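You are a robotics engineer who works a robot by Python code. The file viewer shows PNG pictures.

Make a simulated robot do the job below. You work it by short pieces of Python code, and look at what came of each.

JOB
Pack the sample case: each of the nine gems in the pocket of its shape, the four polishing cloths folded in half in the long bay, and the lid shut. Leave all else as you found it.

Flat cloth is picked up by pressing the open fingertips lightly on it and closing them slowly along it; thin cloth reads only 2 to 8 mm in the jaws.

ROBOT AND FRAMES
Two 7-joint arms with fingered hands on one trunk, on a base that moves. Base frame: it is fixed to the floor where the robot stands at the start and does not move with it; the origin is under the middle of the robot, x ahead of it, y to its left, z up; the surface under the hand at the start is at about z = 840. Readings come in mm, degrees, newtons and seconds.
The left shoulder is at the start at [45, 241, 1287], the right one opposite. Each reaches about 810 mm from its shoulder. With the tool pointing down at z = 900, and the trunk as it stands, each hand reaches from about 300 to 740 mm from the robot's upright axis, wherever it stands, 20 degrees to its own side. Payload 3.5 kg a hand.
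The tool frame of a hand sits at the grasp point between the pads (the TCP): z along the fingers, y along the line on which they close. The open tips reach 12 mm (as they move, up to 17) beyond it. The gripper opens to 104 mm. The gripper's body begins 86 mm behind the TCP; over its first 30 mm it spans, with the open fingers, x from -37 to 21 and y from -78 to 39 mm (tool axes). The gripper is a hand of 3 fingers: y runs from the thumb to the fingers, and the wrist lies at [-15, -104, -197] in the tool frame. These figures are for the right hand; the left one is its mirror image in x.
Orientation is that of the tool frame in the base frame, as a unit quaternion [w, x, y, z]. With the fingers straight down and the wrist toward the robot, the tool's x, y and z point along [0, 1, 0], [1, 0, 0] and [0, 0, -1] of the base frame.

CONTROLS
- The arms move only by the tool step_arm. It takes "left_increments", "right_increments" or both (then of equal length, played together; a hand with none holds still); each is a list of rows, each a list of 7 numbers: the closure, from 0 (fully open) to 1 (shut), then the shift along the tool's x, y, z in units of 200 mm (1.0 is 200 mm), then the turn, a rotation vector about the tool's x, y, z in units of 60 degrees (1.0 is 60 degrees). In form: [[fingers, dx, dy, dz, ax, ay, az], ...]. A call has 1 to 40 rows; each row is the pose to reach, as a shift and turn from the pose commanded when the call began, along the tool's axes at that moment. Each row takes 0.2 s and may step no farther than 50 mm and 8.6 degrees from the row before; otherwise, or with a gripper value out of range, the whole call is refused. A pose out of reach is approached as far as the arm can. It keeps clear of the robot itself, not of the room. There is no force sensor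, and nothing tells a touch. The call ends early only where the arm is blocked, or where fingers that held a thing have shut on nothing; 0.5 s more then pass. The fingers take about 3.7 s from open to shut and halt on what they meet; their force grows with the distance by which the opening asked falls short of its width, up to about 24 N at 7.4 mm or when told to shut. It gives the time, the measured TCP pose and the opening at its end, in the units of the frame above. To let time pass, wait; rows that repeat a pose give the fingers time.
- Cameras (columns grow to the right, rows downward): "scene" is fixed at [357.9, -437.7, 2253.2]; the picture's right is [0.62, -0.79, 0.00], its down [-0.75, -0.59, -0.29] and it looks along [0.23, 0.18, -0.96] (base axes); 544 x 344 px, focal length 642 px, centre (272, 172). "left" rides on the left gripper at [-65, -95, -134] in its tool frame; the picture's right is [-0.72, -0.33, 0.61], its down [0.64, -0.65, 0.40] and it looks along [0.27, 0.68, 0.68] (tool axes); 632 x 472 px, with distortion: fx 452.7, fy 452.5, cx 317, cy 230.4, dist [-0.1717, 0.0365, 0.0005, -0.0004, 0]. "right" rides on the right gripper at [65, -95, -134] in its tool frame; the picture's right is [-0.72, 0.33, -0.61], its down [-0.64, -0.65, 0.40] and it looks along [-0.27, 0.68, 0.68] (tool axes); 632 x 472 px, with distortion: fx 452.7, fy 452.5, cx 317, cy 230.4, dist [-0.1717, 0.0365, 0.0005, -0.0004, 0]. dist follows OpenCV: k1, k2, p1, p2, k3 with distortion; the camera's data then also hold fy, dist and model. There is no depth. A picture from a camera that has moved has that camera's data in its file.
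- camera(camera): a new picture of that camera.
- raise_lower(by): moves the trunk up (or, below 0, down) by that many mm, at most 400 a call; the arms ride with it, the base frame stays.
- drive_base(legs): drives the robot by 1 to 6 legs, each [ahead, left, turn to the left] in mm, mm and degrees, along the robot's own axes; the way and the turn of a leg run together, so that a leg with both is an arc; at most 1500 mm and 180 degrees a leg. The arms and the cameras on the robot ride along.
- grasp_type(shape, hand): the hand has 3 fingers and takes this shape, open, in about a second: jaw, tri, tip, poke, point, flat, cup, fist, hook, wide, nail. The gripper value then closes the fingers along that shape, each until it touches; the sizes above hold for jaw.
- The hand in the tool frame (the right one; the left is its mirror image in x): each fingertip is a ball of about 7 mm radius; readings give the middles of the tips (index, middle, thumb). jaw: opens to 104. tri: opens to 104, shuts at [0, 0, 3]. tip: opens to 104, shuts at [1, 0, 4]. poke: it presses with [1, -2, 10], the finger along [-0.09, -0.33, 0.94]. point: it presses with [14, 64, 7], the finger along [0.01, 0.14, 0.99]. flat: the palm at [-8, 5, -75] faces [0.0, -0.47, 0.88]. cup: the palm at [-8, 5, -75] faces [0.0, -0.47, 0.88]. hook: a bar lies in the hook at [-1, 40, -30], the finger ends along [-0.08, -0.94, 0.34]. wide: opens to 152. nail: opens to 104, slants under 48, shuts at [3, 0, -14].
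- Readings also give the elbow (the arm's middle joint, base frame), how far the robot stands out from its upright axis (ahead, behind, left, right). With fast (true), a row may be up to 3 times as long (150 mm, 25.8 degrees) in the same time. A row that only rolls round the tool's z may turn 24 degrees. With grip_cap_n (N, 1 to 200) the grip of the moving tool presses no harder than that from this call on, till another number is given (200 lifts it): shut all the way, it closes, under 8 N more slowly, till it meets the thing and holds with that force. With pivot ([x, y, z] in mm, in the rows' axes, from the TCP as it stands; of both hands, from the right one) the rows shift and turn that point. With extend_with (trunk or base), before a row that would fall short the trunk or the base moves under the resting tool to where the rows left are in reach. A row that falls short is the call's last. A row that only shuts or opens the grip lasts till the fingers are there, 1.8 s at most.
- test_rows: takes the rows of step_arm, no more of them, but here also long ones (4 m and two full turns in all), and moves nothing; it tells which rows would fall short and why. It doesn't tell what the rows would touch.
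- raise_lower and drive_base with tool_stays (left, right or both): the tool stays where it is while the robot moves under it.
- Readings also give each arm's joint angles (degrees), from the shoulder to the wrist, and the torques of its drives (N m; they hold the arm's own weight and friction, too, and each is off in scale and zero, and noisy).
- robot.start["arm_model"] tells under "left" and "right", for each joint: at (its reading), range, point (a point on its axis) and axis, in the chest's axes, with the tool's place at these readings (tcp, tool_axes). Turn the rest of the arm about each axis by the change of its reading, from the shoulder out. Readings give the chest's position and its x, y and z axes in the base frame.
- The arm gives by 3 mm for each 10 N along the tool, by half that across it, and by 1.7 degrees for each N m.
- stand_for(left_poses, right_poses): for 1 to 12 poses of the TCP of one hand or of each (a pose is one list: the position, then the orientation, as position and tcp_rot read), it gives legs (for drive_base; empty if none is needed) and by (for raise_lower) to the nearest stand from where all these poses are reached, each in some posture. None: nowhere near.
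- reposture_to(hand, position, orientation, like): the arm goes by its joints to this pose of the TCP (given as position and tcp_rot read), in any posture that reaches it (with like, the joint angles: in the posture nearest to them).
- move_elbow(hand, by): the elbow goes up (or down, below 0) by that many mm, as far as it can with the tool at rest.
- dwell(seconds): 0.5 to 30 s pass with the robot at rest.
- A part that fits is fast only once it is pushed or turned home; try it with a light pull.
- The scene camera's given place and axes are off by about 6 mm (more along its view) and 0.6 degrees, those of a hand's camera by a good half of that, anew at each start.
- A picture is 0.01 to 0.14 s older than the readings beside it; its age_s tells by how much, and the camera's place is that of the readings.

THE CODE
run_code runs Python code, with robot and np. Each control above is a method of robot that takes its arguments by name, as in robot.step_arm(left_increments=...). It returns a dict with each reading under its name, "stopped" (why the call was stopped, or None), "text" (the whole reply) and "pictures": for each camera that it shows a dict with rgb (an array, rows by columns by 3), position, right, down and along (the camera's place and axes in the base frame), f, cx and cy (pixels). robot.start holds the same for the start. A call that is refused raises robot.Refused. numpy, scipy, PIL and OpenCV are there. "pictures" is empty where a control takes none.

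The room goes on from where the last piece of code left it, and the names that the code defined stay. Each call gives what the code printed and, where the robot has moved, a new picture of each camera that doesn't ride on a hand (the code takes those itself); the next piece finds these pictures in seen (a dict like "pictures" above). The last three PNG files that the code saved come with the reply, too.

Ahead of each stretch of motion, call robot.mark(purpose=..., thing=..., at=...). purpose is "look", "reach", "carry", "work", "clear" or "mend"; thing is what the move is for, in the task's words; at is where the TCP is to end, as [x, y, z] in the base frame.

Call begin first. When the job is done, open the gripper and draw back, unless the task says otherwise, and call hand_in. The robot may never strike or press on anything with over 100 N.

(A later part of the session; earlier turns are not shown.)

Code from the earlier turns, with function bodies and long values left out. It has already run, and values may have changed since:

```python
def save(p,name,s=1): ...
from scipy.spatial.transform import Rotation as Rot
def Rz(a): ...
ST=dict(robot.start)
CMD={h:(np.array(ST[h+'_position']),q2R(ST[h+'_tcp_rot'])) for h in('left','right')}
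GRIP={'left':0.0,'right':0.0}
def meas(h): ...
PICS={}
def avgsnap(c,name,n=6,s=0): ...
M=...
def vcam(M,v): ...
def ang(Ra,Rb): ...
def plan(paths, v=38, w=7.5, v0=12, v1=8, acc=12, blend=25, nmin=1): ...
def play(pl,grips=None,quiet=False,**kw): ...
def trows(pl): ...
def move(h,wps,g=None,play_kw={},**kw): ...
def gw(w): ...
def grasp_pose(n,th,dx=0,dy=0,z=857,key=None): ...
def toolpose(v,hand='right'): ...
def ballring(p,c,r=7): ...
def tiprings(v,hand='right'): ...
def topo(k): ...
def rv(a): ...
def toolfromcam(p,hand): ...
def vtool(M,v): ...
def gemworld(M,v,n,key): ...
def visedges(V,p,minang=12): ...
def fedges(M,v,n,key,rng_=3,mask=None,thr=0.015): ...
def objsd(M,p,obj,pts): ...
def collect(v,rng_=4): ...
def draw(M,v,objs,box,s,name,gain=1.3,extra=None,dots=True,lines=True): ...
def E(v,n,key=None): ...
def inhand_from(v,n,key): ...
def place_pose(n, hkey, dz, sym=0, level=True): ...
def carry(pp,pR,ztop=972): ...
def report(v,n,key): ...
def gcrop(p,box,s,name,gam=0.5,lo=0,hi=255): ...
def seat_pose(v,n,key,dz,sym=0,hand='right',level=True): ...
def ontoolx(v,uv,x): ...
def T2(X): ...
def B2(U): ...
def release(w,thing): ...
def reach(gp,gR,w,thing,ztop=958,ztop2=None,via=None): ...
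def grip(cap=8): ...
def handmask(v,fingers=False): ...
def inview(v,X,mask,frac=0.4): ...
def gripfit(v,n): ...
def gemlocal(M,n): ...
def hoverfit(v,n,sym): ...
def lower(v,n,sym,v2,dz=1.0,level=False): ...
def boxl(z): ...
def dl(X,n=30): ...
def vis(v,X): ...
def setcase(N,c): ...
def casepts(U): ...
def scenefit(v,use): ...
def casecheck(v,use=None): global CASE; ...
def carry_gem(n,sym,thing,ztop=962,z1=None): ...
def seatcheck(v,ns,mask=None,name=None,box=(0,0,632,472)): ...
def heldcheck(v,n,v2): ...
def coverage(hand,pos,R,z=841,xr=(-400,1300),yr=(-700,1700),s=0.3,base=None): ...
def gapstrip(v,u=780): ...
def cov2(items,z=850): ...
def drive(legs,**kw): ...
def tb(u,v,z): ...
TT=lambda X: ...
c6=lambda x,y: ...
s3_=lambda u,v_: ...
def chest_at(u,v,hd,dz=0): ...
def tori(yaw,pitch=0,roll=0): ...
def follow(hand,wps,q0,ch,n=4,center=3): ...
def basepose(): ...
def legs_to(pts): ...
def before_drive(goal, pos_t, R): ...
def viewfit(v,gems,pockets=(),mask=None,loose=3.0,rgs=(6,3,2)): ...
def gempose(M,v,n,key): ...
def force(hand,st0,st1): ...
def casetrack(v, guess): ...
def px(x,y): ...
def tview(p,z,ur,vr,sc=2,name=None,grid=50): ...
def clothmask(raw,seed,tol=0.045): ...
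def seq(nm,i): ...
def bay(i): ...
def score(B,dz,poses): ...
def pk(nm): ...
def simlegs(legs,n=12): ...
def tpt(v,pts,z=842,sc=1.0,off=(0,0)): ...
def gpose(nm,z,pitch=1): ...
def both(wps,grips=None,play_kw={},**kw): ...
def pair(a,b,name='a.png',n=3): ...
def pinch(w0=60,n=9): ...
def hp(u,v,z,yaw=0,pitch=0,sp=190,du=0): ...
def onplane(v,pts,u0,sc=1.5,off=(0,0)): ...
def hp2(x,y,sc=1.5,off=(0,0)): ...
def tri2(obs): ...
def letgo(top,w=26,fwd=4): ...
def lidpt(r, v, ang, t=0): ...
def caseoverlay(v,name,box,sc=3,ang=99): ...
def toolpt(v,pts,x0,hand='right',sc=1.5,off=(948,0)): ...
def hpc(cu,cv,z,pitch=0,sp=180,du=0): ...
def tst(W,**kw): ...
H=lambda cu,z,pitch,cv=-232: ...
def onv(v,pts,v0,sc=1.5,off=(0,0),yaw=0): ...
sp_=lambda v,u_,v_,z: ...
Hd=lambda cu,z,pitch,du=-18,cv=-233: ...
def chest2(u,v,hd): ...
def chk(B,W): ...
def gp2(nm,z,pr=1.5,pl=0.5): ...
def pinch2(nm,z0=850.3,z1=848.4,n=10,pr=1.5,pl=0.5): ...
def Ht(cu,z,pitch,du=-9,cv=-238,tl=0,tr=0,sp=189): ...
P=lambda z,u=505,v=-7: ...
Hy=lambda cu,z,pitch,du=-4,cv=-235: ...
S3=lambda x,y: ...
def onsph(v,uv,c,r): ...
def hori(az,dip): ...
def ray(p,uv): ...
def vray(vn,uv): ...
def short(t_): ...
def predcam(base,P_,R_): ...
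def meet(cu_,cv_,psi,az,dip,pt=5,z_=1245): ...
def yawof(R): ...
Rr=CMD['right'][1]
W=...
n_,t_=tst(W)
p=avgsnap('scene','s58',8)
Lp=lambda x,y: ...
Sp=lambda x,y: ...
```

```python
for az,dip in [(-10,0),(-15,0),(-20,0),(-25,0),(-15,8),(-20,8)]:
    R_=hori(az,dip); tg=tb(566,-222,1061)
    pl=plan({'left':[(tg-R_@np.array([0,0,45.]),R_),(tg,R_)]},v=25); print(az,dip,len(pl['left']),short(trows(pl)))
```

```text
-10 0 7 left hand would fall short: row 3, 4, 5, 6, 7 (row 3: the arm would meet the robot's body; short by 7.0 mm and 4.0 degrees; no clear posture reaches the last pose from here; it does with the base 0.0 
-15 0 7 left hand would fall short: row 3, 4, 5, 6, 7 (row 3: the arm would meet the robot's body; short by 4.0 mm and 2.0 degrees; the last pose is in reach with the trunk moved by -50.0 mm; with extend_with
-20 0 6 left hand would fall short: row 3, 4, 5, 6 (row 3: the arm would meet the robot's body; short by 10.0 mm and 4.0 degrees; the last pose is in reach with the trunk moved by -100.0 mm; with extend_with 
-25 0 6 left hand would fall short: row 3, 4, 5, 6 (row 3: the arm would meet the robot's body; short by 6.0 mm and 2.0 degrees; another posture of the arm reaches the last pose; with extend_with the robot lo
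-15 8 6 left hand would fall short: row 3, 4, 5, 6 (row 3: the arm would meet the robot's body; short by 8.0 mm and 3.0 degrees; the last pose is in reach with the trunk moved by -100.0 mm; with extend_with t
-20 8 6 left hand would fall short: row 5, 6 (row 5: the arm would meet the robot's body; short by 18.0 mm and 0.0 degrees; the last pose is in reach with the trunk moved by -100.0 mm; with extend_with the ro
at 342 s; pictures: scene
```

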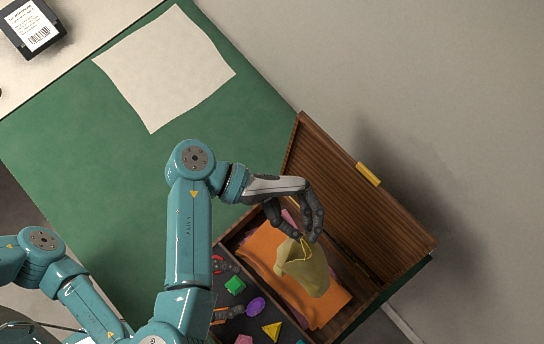

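```python
print(ST['left_joint angles'],TT(np.array(ST['left_elbow'])),ST['right_joint angles'],TT(np.array(ST['right_elbow'])))
for az,dip in [(-25,10),(-28,10),(-30,10),(-34,10),(-30,5),(-34,0),(-22,15)]:
    R_=hori(az,dip); tg=tb(566,-222,1061)
    pl=plan({'left':[(tg-R_@np.array([0,0,45.]),R_),(tg,R_)]},v=25); print(az,dip,len(pl['left']),short(trows(pl))[:110])
for dyaw,du_,dv_ in [(-15,0,0),(-25,0,0),(-25,0,-20),(-20,-10,0),(0,0,50),(-10,0,40)]:
    pl=plan({'right':[(tb(612+du_,-240+dv_,1245),Rz(dyaw)@Rr)]},v=25); print('R',dyaw,du_,dv_,short(trows(pl))[:110])
```

```text
[38.2, -3.2, -81.3, 94.9, -48.6, -92.0, 162.4] [[ 223.27   95.38 1044.  ]] [108.1, -11.4, -110.9, 43.8, 46.5, -107.2, 31.8] [[ 335.66 -254.07 1350.  ]]
-25 10 6 OK
-28 10 6 OK
-30 10 6 OK
-34 10 6 OK
-30 5 6 OK
-34 0 6 left hand would fall short: row 5, 6 (row 5: the arm would meet the robot's body; short by 7.0 mm and 0.0 degr
-22 15 6 OK
R -15 0 0 right hand would fall short: row 3, 4 (row 3: joint 2 at its end (1 is at the shoulder); short by 1.0 mm and 6
R -25 0 0 right hand would fall short: row 2, 3, 4, 5 (row 2: joint 2 at its end (1 is at the shoulder); short by 1.0 mm
R -25 0 -20 right hand would fall short: row 3, 4, 5 (row 3: joint 2 at its end (1 is at the shoulder); short by 6.0 mm an
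R -20 -10 0 right hand would fall short: row 3, 4, 5 (row 3: joint 2 at its end (1 is at the shoulder); short by 2.0 mm an
R 0 0 50 right hand would fall short: row 4 (row 4: joint 2 at its end (1 is at the shoulder); short by 8.0 mm and 0.0 
R -10 0 40 right hand would fall short: row 2, 3, 4 (row 2: joint 2 at its end (1 is at the shoulder); short by 7.0 mm an
at 342 s; pictures: scene
```

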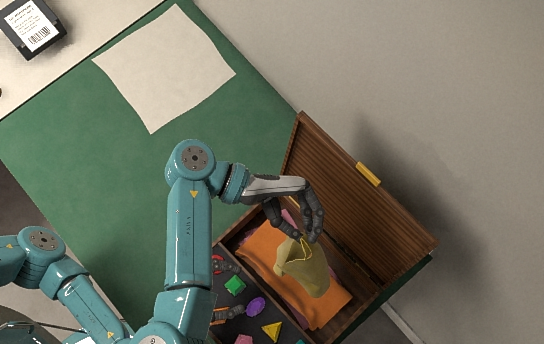

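```python
R_=hori(-25,10); tg=tb(567,-221,1060)
robot.mark(purpose='reach',thing='yellow polishing cloth',at=tg.tolist())
r=move('left',[(tg-R_@np.array([0,0,45.]),R_),(tg,R_)],g=gw(62),v=25,play_kw=dict(quiet=True))
pair('r95','l51',n=2); save(PICS['l51'],'z1.png',2)
p=avgsnap('scene','s59',4); gcrop(p,(240,220,340,320),10,'z2.png',gam=0.7)
print(ST['left_gripper_width'],TT(meas('left')[0]))
```

```text
59.5 [[ 566.73 -221.31 1060.8 ]]
at 343 s; pictures: scene, a.png, z1.png, z2.png
```

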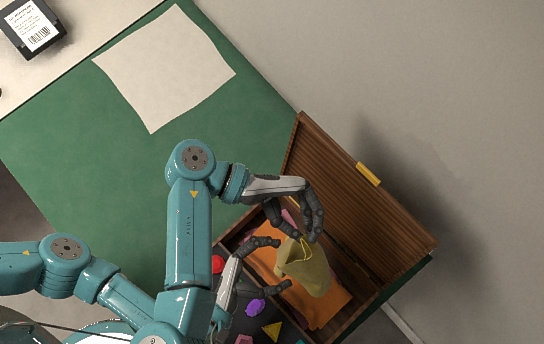

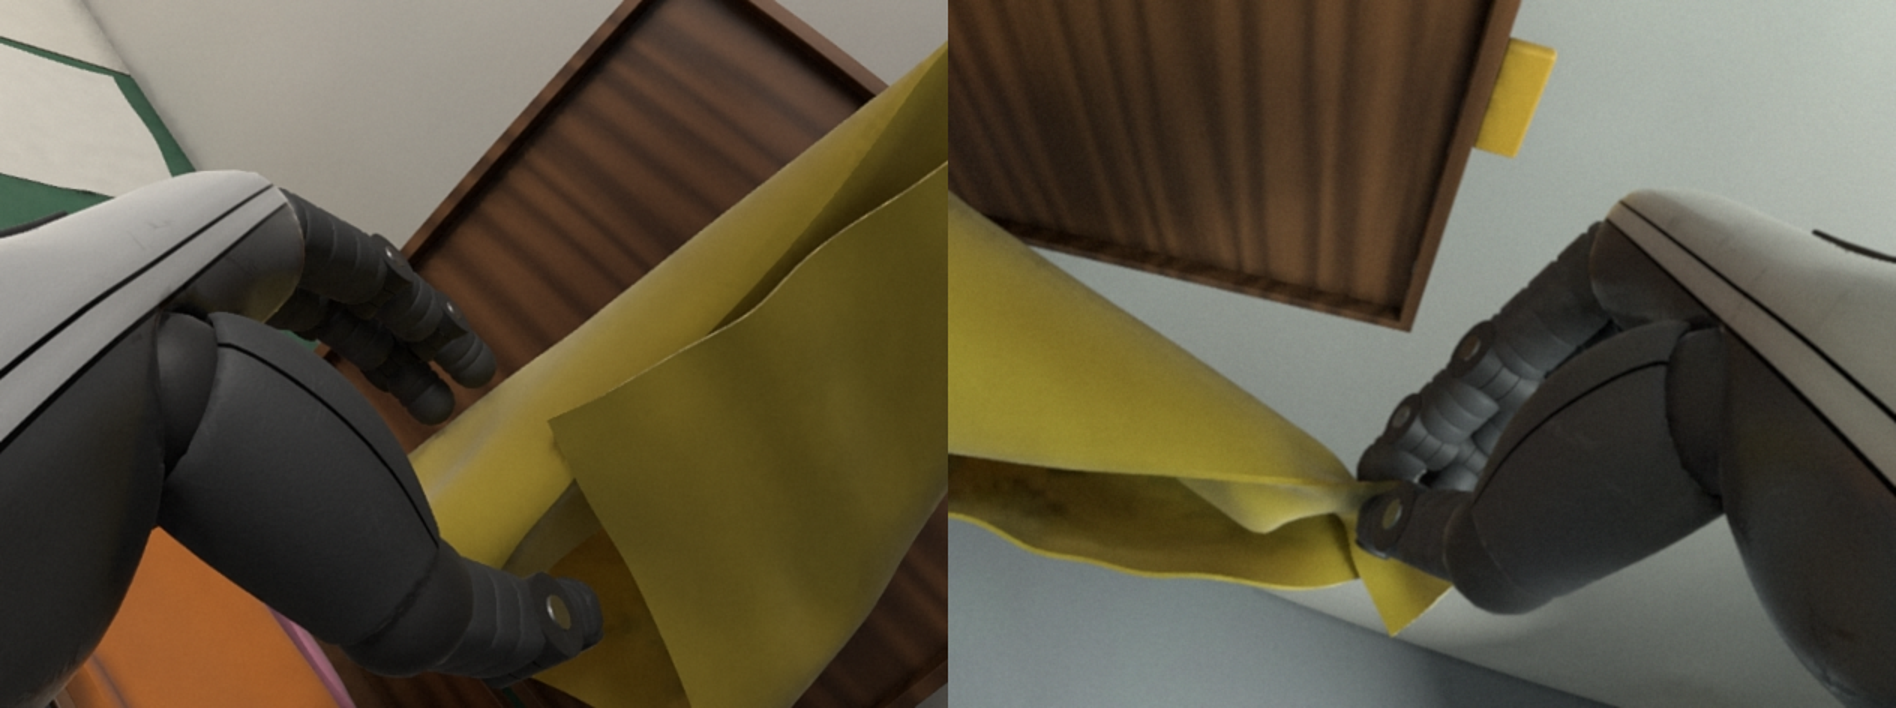

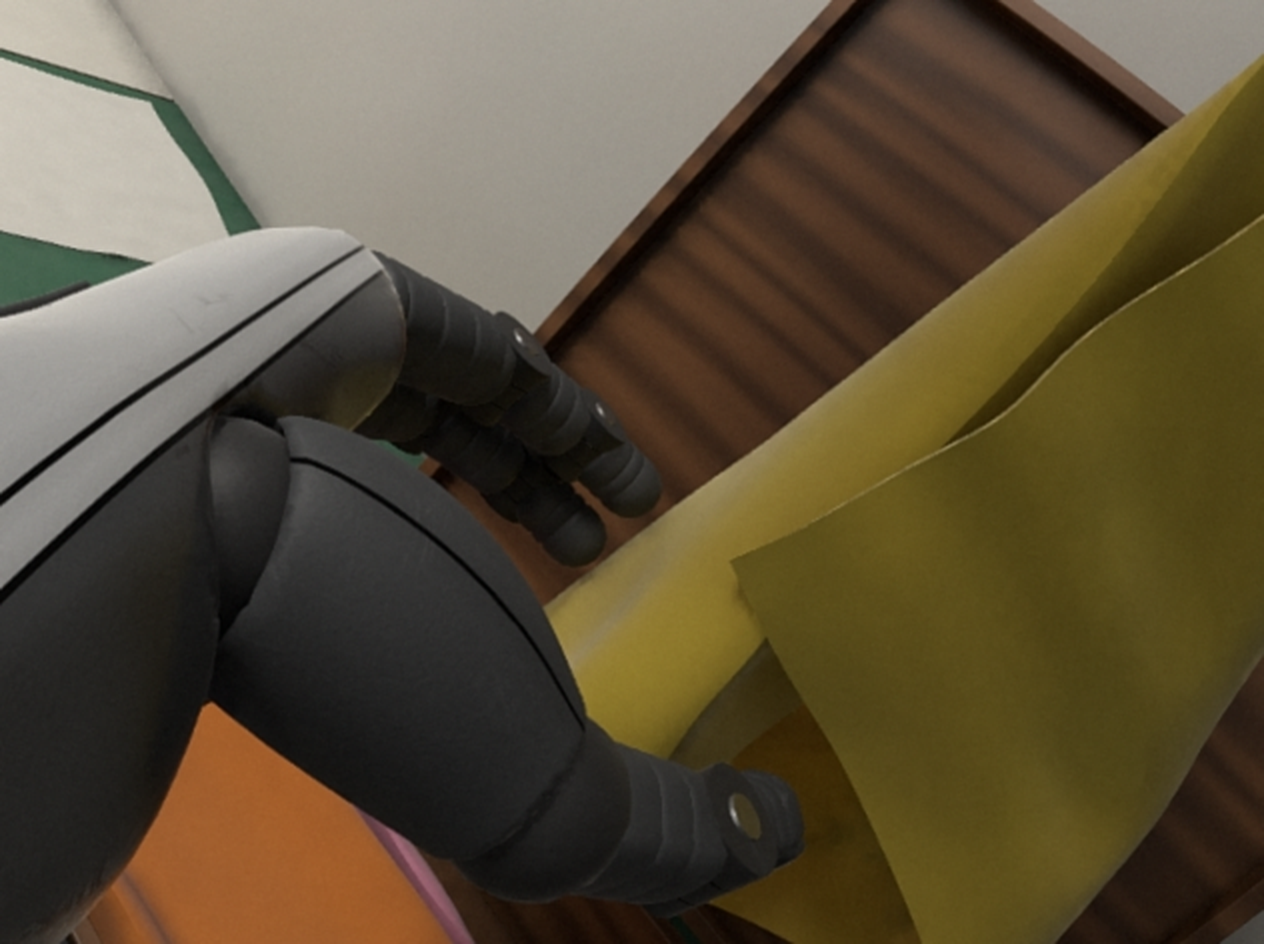

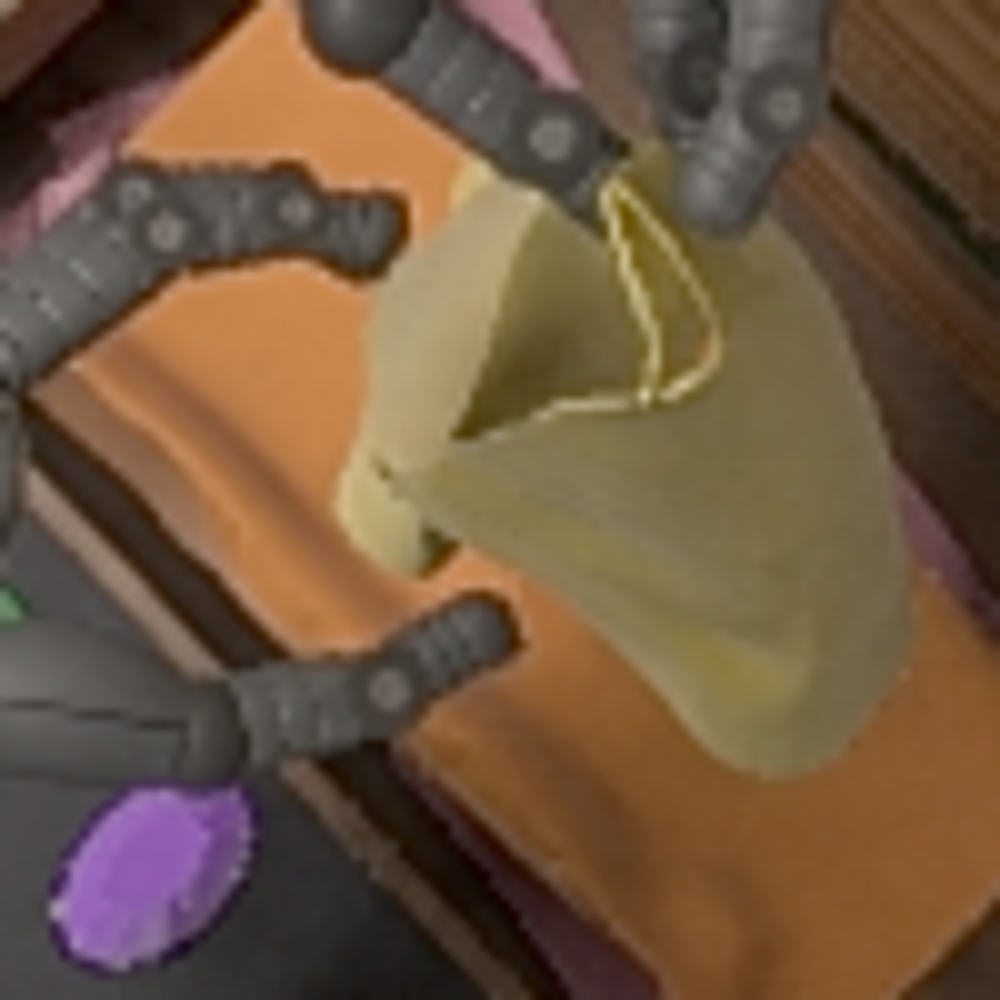

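```python
p0_=CMD['left'][0]; p1_=tb(568,-229,1060)
robot.mark(purpose='reach',thing='yellow polishing cloth',at=p1_.tolist())
pl={'left':[(p0_+(p1_-p0_)*min(1,(i+1)/8),R_) for i in range(12)]}
r=play(pl,{'left':1.0},quiet=True); GRIP['left']=1.0
for i in range(3): robot.camera(camera='scene')
pair('r96','l52',n=2); gcrop(PICS['l52'],(220,180,520,440),4,'z1.png',gam=0.7)
p=avgsnap('scene','s60',4); gcrop(p,(240,220,340,320),10,'z2.png',gam=0.7)
print(ST['left_gripper_width'],ST['left_fingertips'],TT(meas('left')[0]))
```

```text
0.0 [[-5.8, 2.6, 4.1], [11.6, 0.5, 5.3], [-0.3, -11.4, 4.1]] [[ 567.59 -228.89 1060.8 ]]
at 348 s; pictures: scene, a.png, z1.png, z2.png
```

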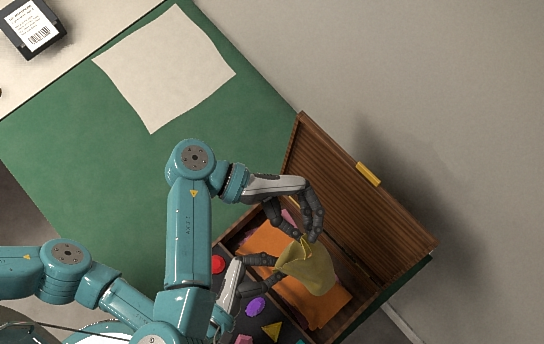

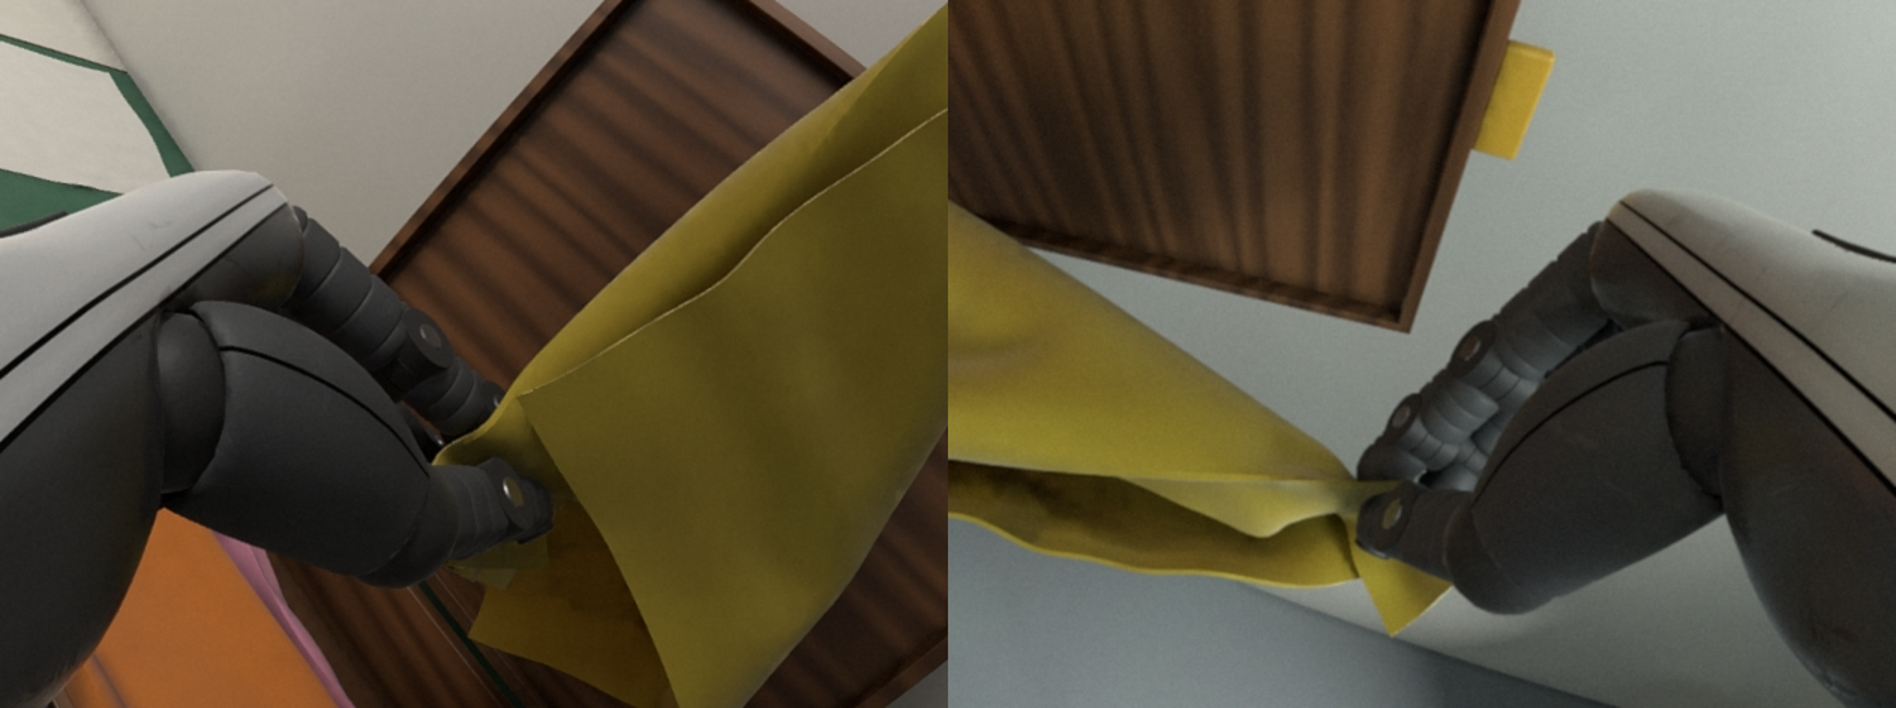

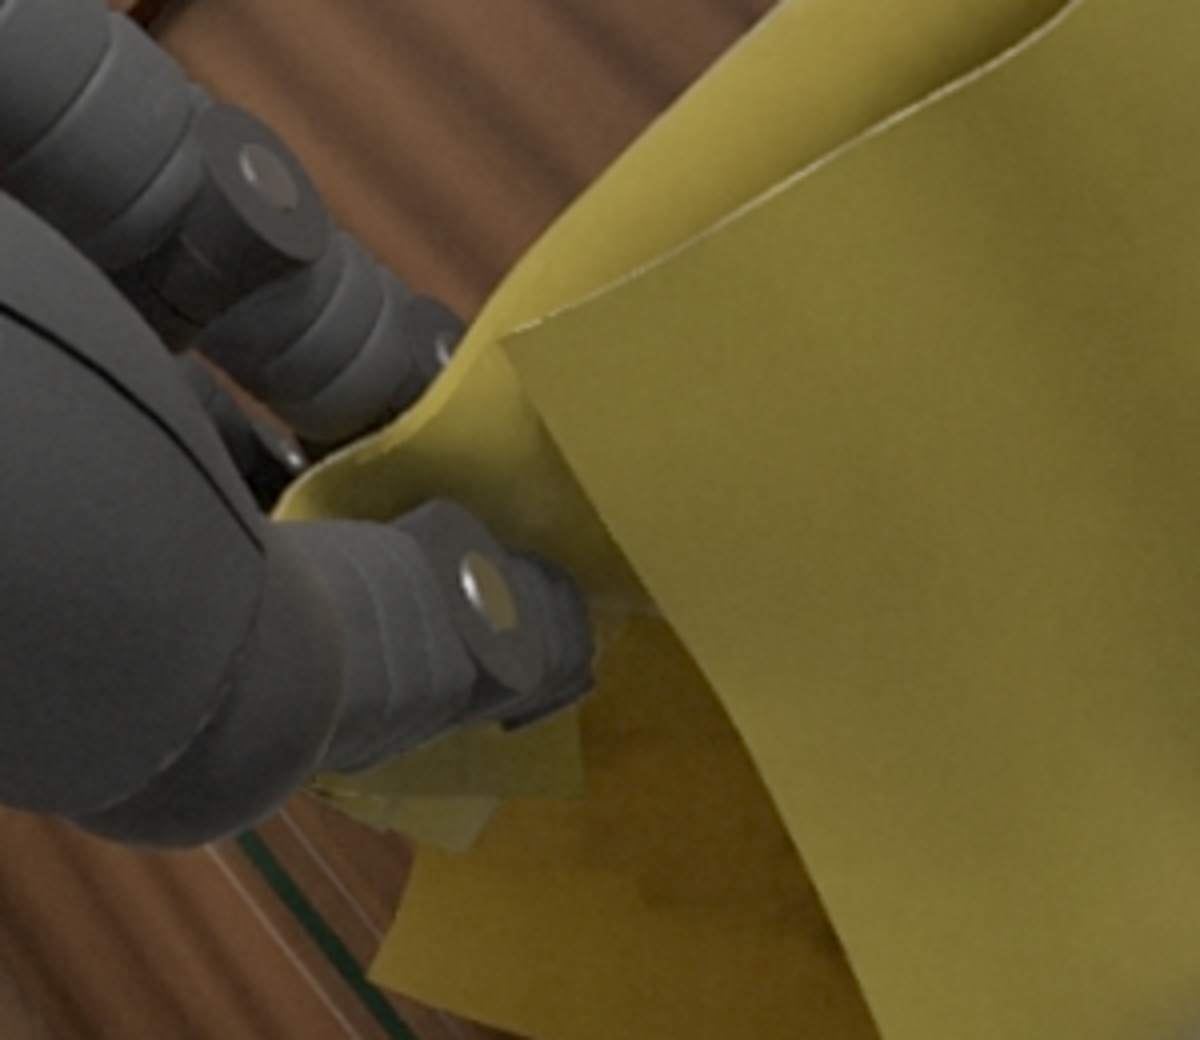

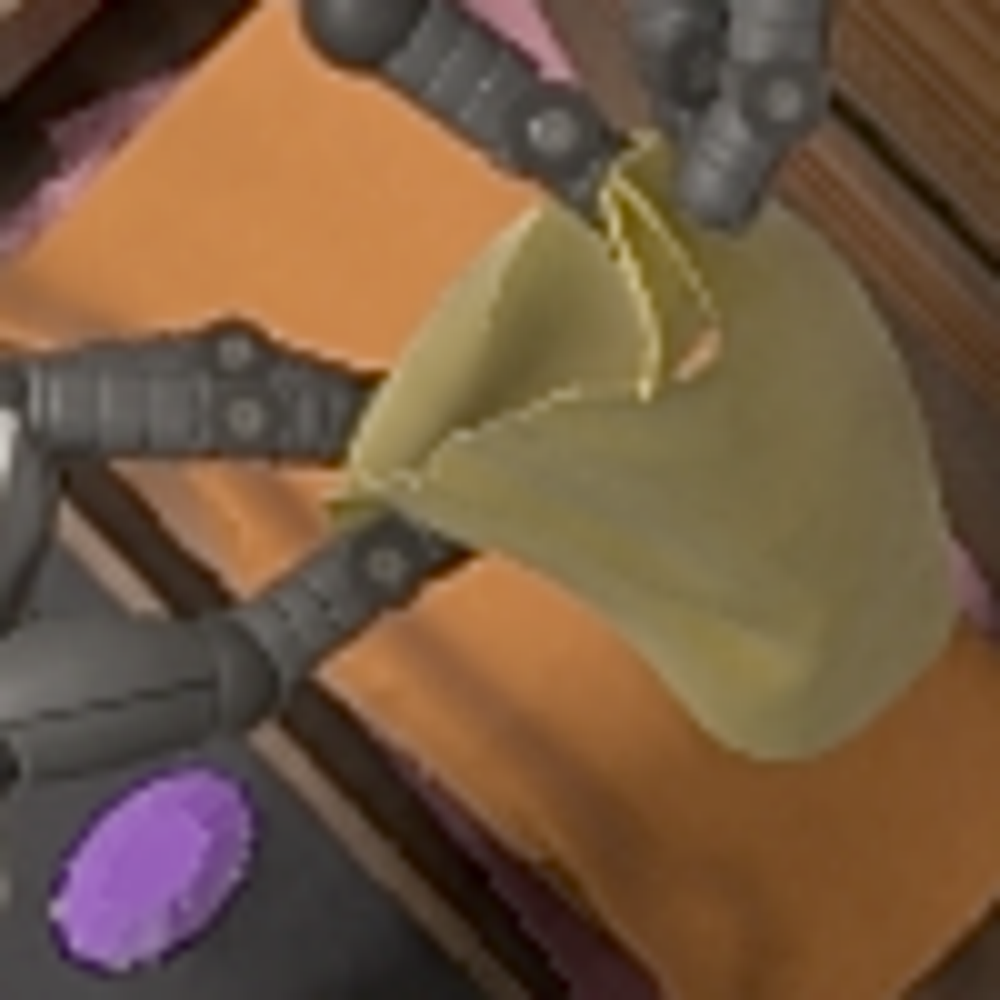

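```python
from scipy.spatial.transform import Slerp
pr0,Rr0=CMD['right']; pl0,Rl0=CMD['left']; d0=pl0-pr0; L0_=np.linalg.norm(d0); d0=d0/L0_
def swing(end,mid,n=8):
    (pr1,Rr1),(pl1,Rl1)=end['right'],end['left']; d1=pl1-pr1; L1=np.linalg.norm(d1); d1=d1/L1
    sr=Slerp([0,1],Rot.from_matrix([Rr0,Rr1])); sl=Slerp([0,1],Rot.from_matrix([Rl0,Rl1]))
    ax=np.cross(d0,d1); an=np.arcsin(min(1,np.linalg.norm(ax))); an=an if d0@d1>0 else np.pi-an; ax/=np.linalg.norm(ax)
    out=[]
    for t in np.linspace(0,1,n+1)[1:]:
        pr_=(1-t)**2*pr0+2*t*(1-t)*mid+t*t*pr1; d=Rot.from_rotvec(ax*an*t).apply(d0)
        out.append({'right':(pr_,sr(t).as_matrix()),'left':(pr_+d*(L0_+(L1-L0_)*min(1,2*t)),sl(t).as_matrix())})
    return out
Wsw=swing(hp(590,-60,1165,0,15,186),tb(600,-240,1255))
for w_ in Wsw:
    cr=w_['right'][0]+w_['right'][1]@np.array([65,-95,-134.]); cl=w_['left'][0]+w_['left'][1]@np.array([-65,-95,-134.])
    print(TT(w_['right'][0])[0].round(),TT(w_['left'][0])[0].round(),'cams %.0f'%np.linalg.norm(cr-cl))
print(tst(Wsw))
```

```text
[ 609. -239. 1246.] [ 567. -192. 1067.] cams 212
[ 606. -235. 1244.] [ 567. -155. 1078.] cams 180
[ 603. -228. 1238.] [ 568. -118. 1091.] cams 148
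[ 601. -218. 1230.] [ 571.  -83. 1106.] cams 116
[ 598. -206. 1218.] [ 575.  -49. 1121.] cams 87
[ 595. -191. 1204.] [ 579.  -18. 1137.] cams 62
[ 593. -173. 1186.] [ 584.    9. 1152.] cams 50
[ 590. -153. 1165.] [ 590.   33. 1165.] cams 56
(15, 'every row is in reach\nleft fingertips at the last pose, as now bent (base frame): [[586.0, -93.0, 1163.0], [586.0, -75.0, 1162.0], [576.0, -86.0, 1161.0]]\nright fingertips at the last pose, as now bent (base frame): [[547.0, -263.0, 1163.0], [544.0, -279.0, 1164.0], [534.0, -268.0, 1161.0]]')
at 348 s; pictures: scene
```

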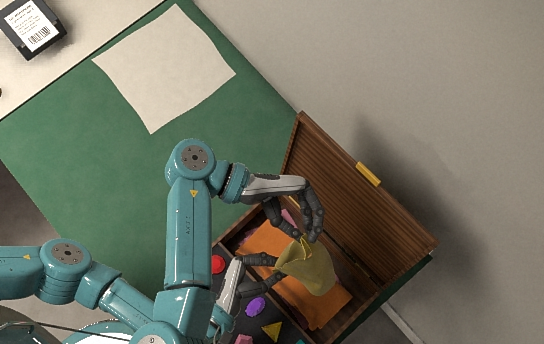

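```python
def hps(u,v,z,yaw=0,pitch=0,sp=186,spl=4):
    # two-hand pose, the wrists splayed outward by spl degrees
    o=hp(u,v,z,yaw,pitch,sp)
    return {'right':(o['right'][0],tori(yaw,pitch,spl)),'left':(o['left'][0],tori(yaw,pitch,-spl))}
Wsw=swing(hps(590,-50,1165,0,15,186,5),tb(600,-240,1255))
camd=lambda w_:np.linalg.norm(w_['right'][0]+w_['right'][1]@np.array([65,-95,-134.])-w_['left'][0]-w_['left'][1]@np.array([-65,-95,-134.]))
print([round(camd(w_)) for w_ in Wsw])
n_,t_=tst(Wsw,w=6.5); print(n_,short(t_))
if 'short' not in t_ and min(camd(w_) for w_ in Wsw)>60:
    robot.mark(purpose='mend',thing='yellow polishing cloth',at=Wsw[-1]['right'][0].tolist())
    r=both(Wsw,play_kw=dict(quiet=True),w=6.5)
    pair('r97','l53',n=2); p=avgsnap('scene','s61',2); save(p,'z1.png',2)
```

```text
[212, 180, 148, 118, 91, 72, 68, 80]
17 OK
at 353 s; pictures: scene, a.png, z1.png
```

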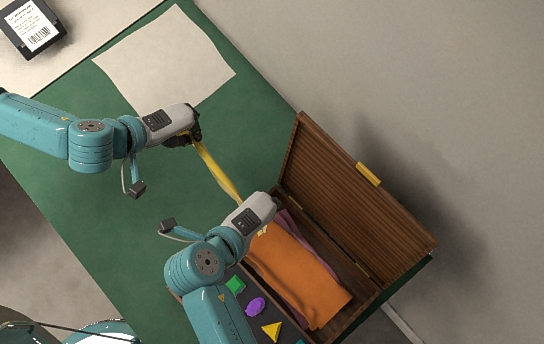

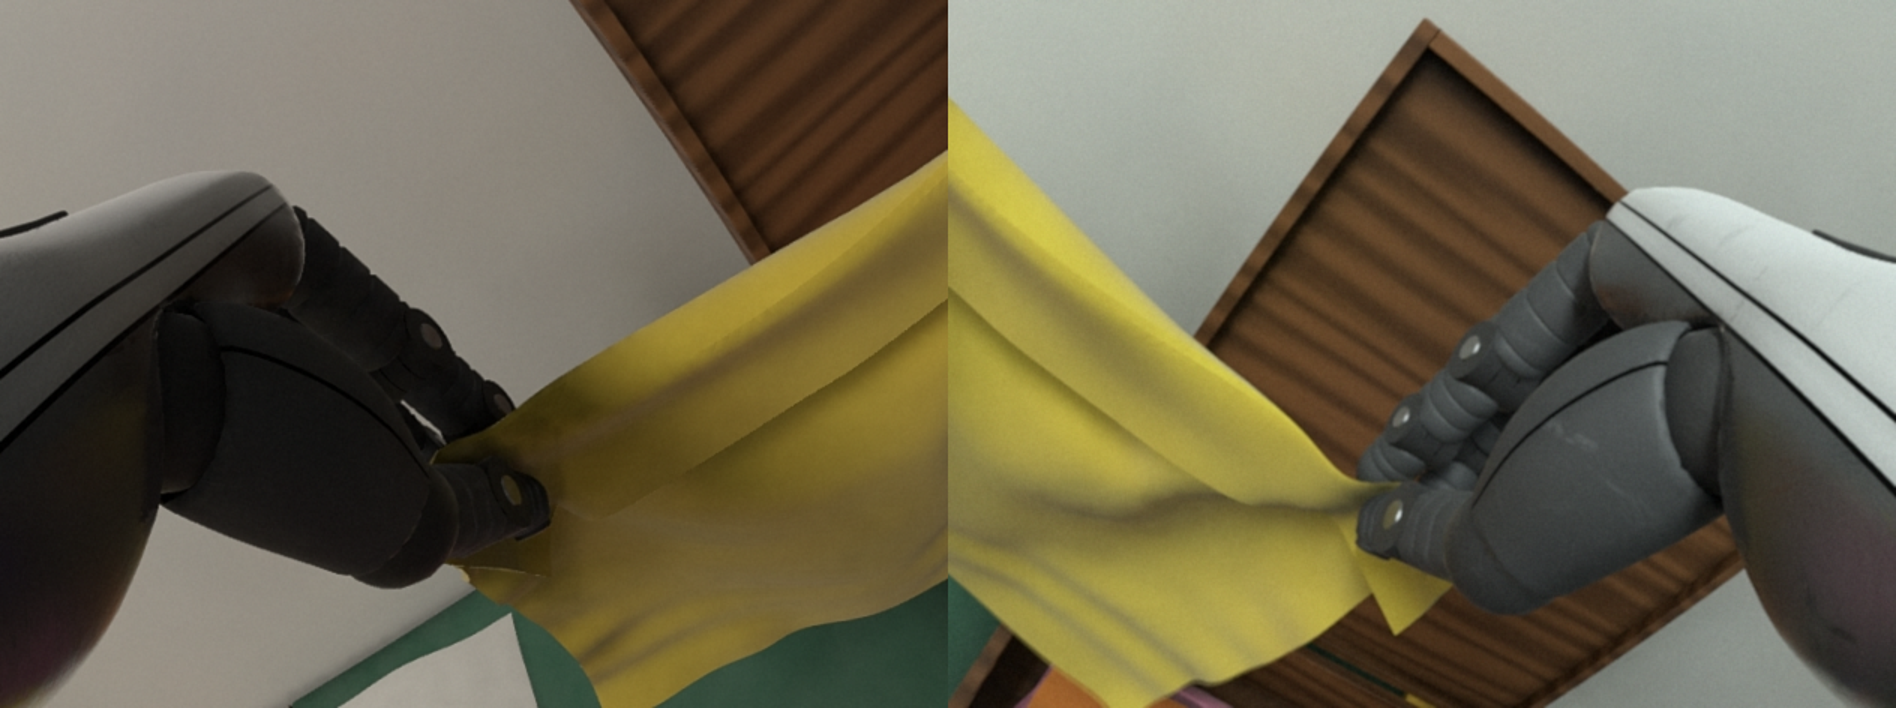

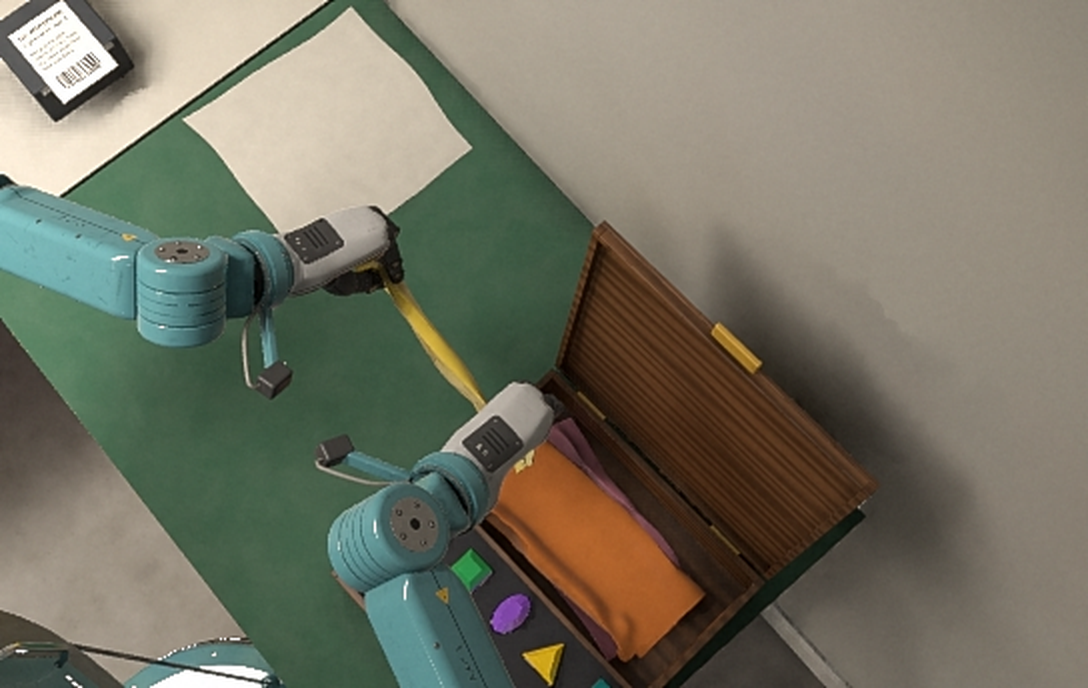

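```python
W=[hps(620,60,1150,0,12,187,4),hps(650,85,1078,0,12,188,3),hps(600,85,1035,0,8,188,3),hps(412,85,905,0,-14,188,3),hps(412,85,890,0,-18,188,3),hps(424,85,864,0,-18,188,3)]
n_,t_=tst(W,v=30,blend=15); print(n_,short(t_))
if 'short' not in t_:
    robot.mark(purpose='mend',thing='yellow polishing cloth',at=W[-1]['right'][0].tolist())
    r=both(W,play_kw=dict(quiet=True),v=30,blend=15,v1=6,acc=6)
    pair('r98','l54',n=2); p=avgsnap('scene','s62',2); save(p,'z1.png',2)
```

```text
20 OK
at 357 s; pictures: scene, a.png, z1.png
```

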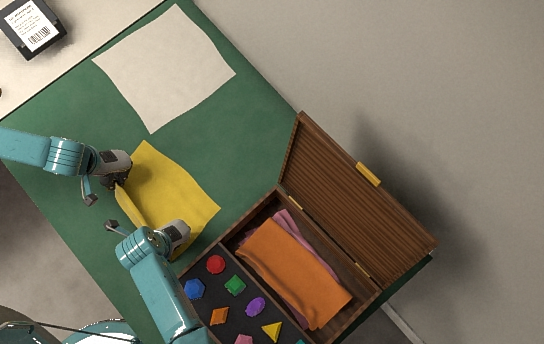

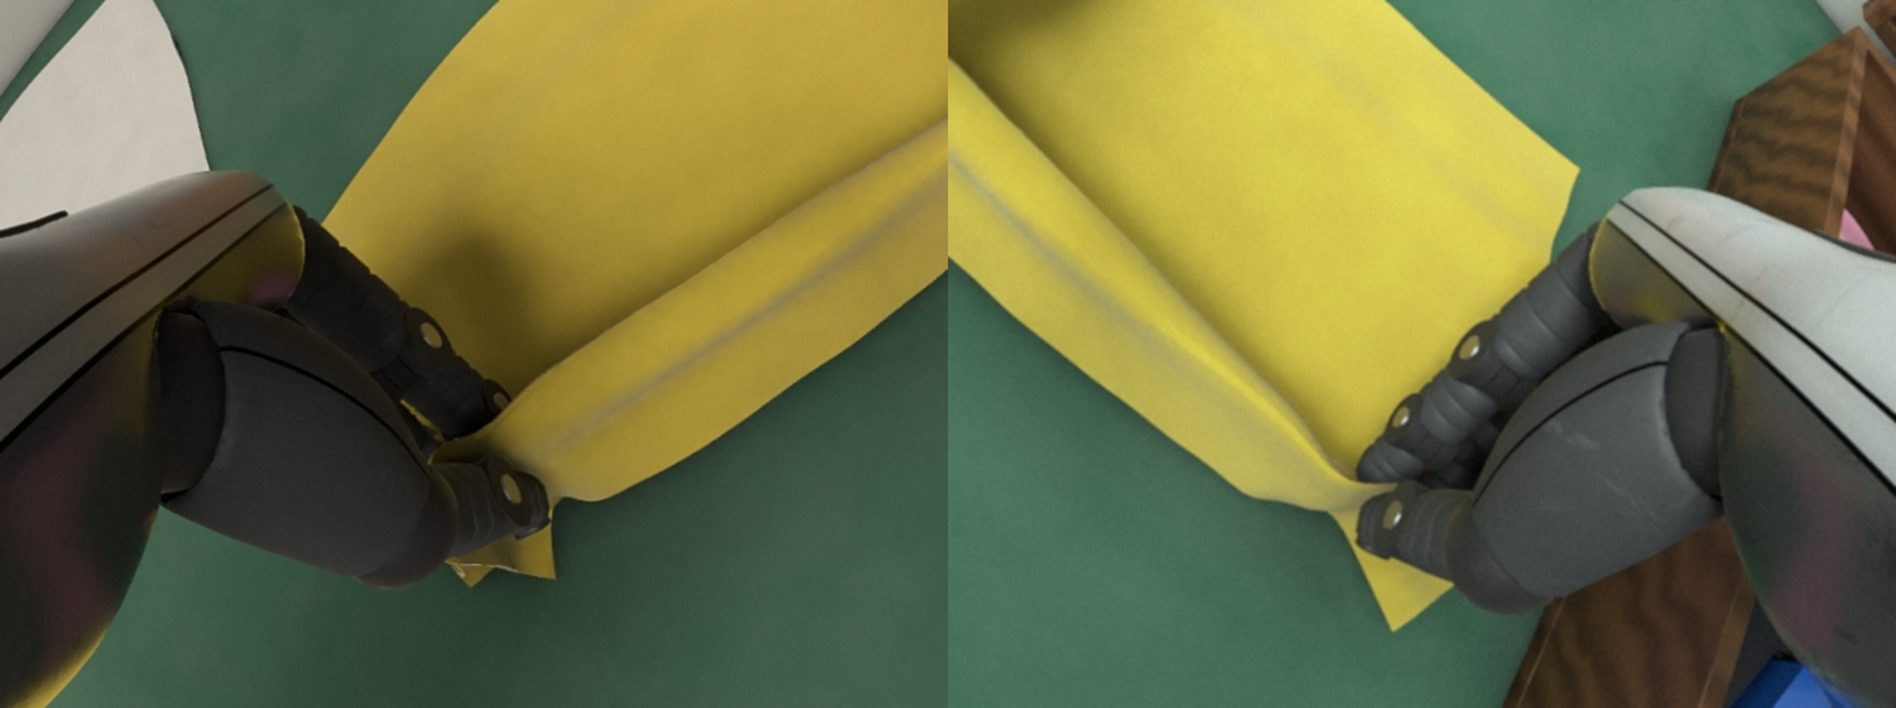

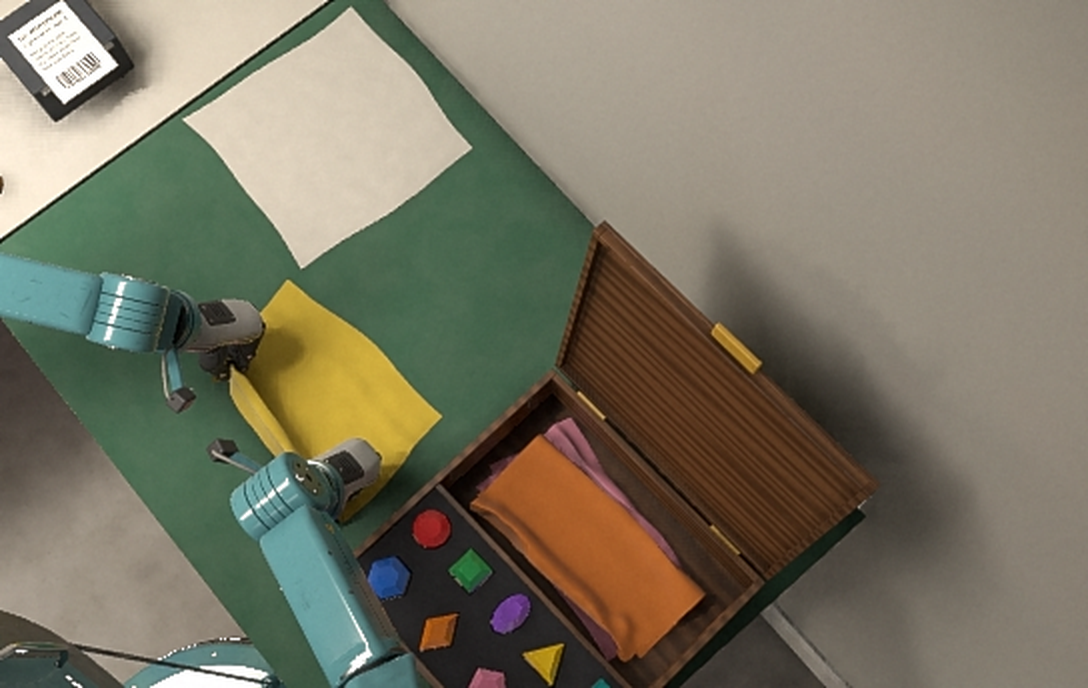

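```python
tview(vcam(M,'s62'),842,(300,680),(-100,300),2.5,'z1.png')
print(tpt('s62',[(290,282),(441,416),(345,522)],842,2))
print(tpt('r98',[(1578,168)],842,1.5,(948,0)))
for z_ in (845,860,880):
    print(z_,tpt('l54',[(600,500),(947,270),(947,120),(530,385)],z_,1.5).tolist(),tpt('r98',[(1250,495),(950,262),(950,60),(1300,425)],z_,1.5,(948,0)).tolist())
gcrop(PICS['s62'],(90,130,230,270),7,'z2.png',gam=0.8)
```

```text
[[537.7 225.9]
 [569.2 -13. ]
 [412.8 -36.8]]
[[569.7 -10.6]]
845 [[407.0, 164.0], [399.7, 57.5], [429.7, 28.1], [445.8, 162.4]] [[400.0, 21.1], [400.9, 116.8], [442.0, 157.8], [423.2, 20.8]]
860 [[404.3, 160.5], [397.7, 62.8], [425.1, 35.9], [440.0, 159.0]] [[398.0, 23.6], [398.8, 111.3], [436.5, 148.9], [419.2, 23.3]]
880 [[400.8, 155.8], [395.0, 69.9], [419.1, 46.2], [432.2, 154.5]] [[395.3, 26.9], [396.0, 104.0], [429.2, 137.1], [414.0, 26.6]]
at 357 s; pictures: z1.png, z2.png
```

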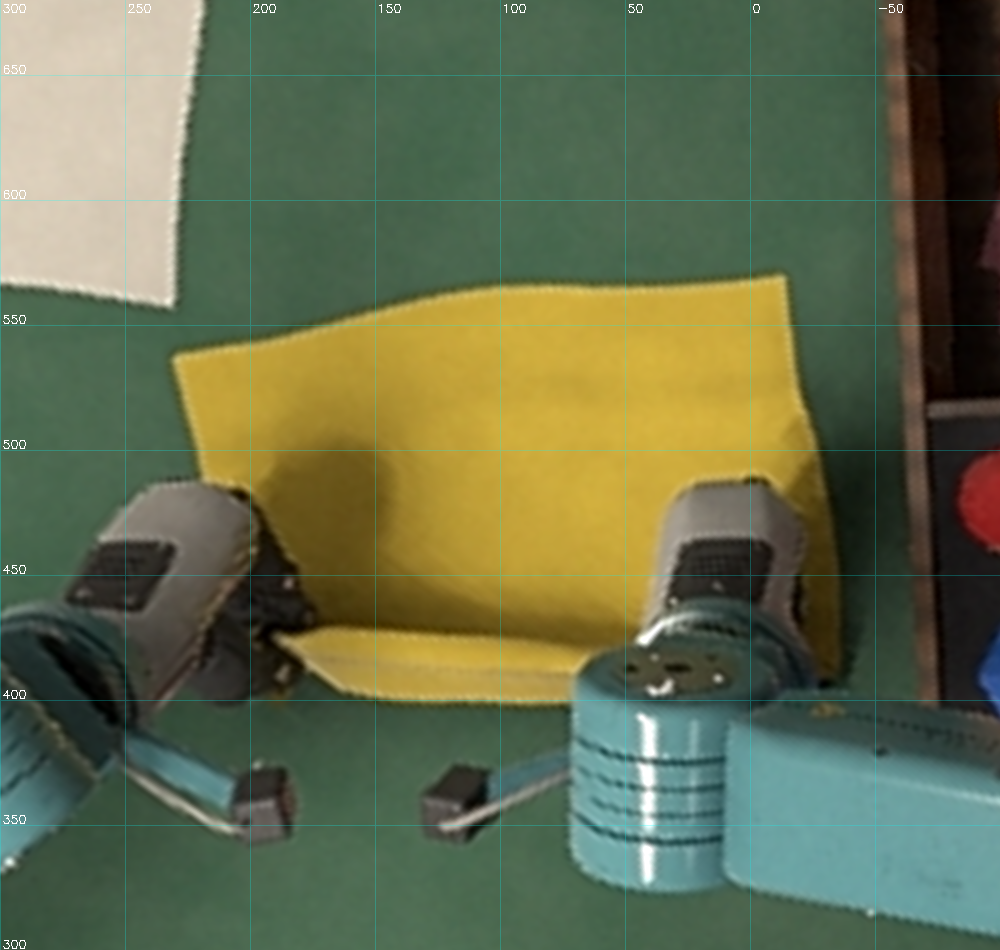

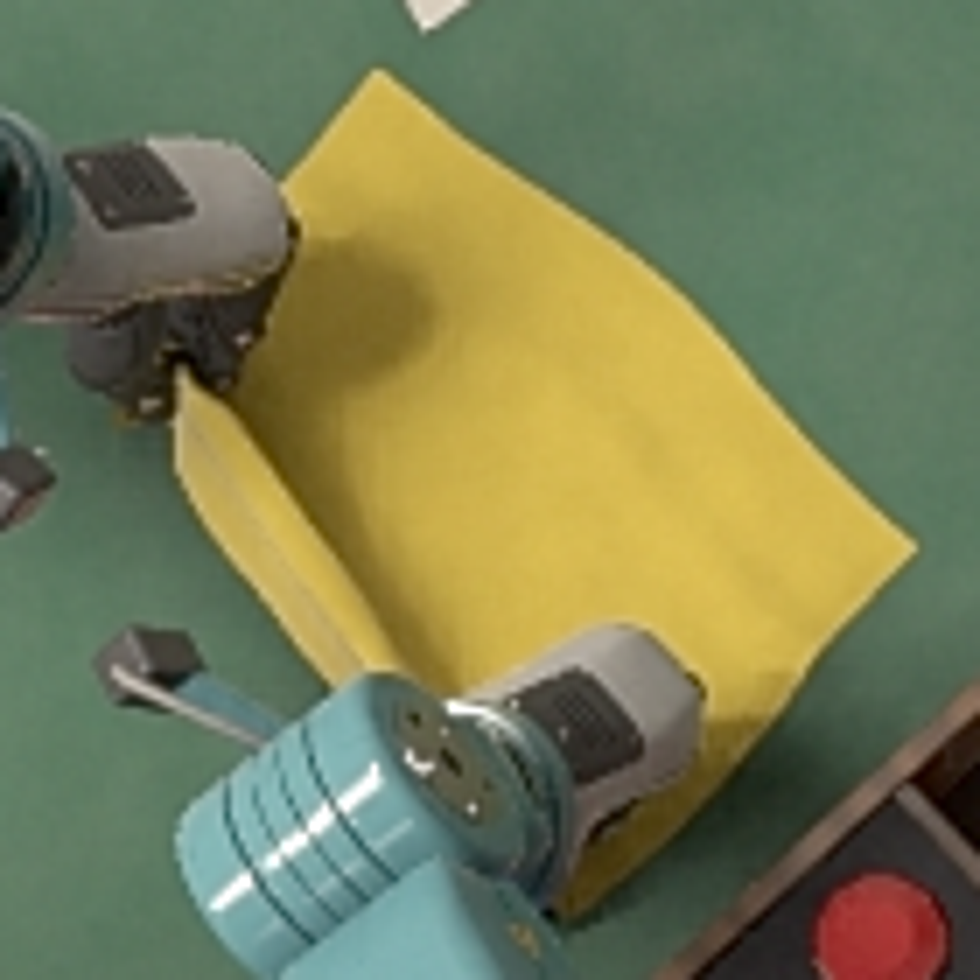

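```python
robot.mark(purpose='mend',thing='yellow polishing cloth',at=tb(368,-9,853).tolist())
r=both([hps(404,85,862,0,-8,188,2),hps(400,85,853.5,0,1,188,0)],play_kw=dict(quiet=True),v=14,v0=8,v1=5,blend=5)
n=12; G=[hps(400-32*min(1,(i+1)/11),85,852.8,0,1,188,0) for i in range(n)]
r=play({hd:[g[hd] for g in G] for hd in('right','left')},{'right':gw(64),'left':gw(64)},quiet=True)
for hd in('right','left'): print(hd,ST[hd+'_gripper_width'],TT(meas(hd)[0]))
pair('r99','l55',n=2); p=avgsnap('scene','s63',2); tview(vcam(M,'s63'),842,(250,630),(-100,300),2.5,'z1.png')
```

```text
right 63.0 [[368.34  -8.09 854.2 ]]
left 65.6 [[368.94 179.35 853.2 ]]
at 361 s; pictures: scene, a.png, z1.png
```

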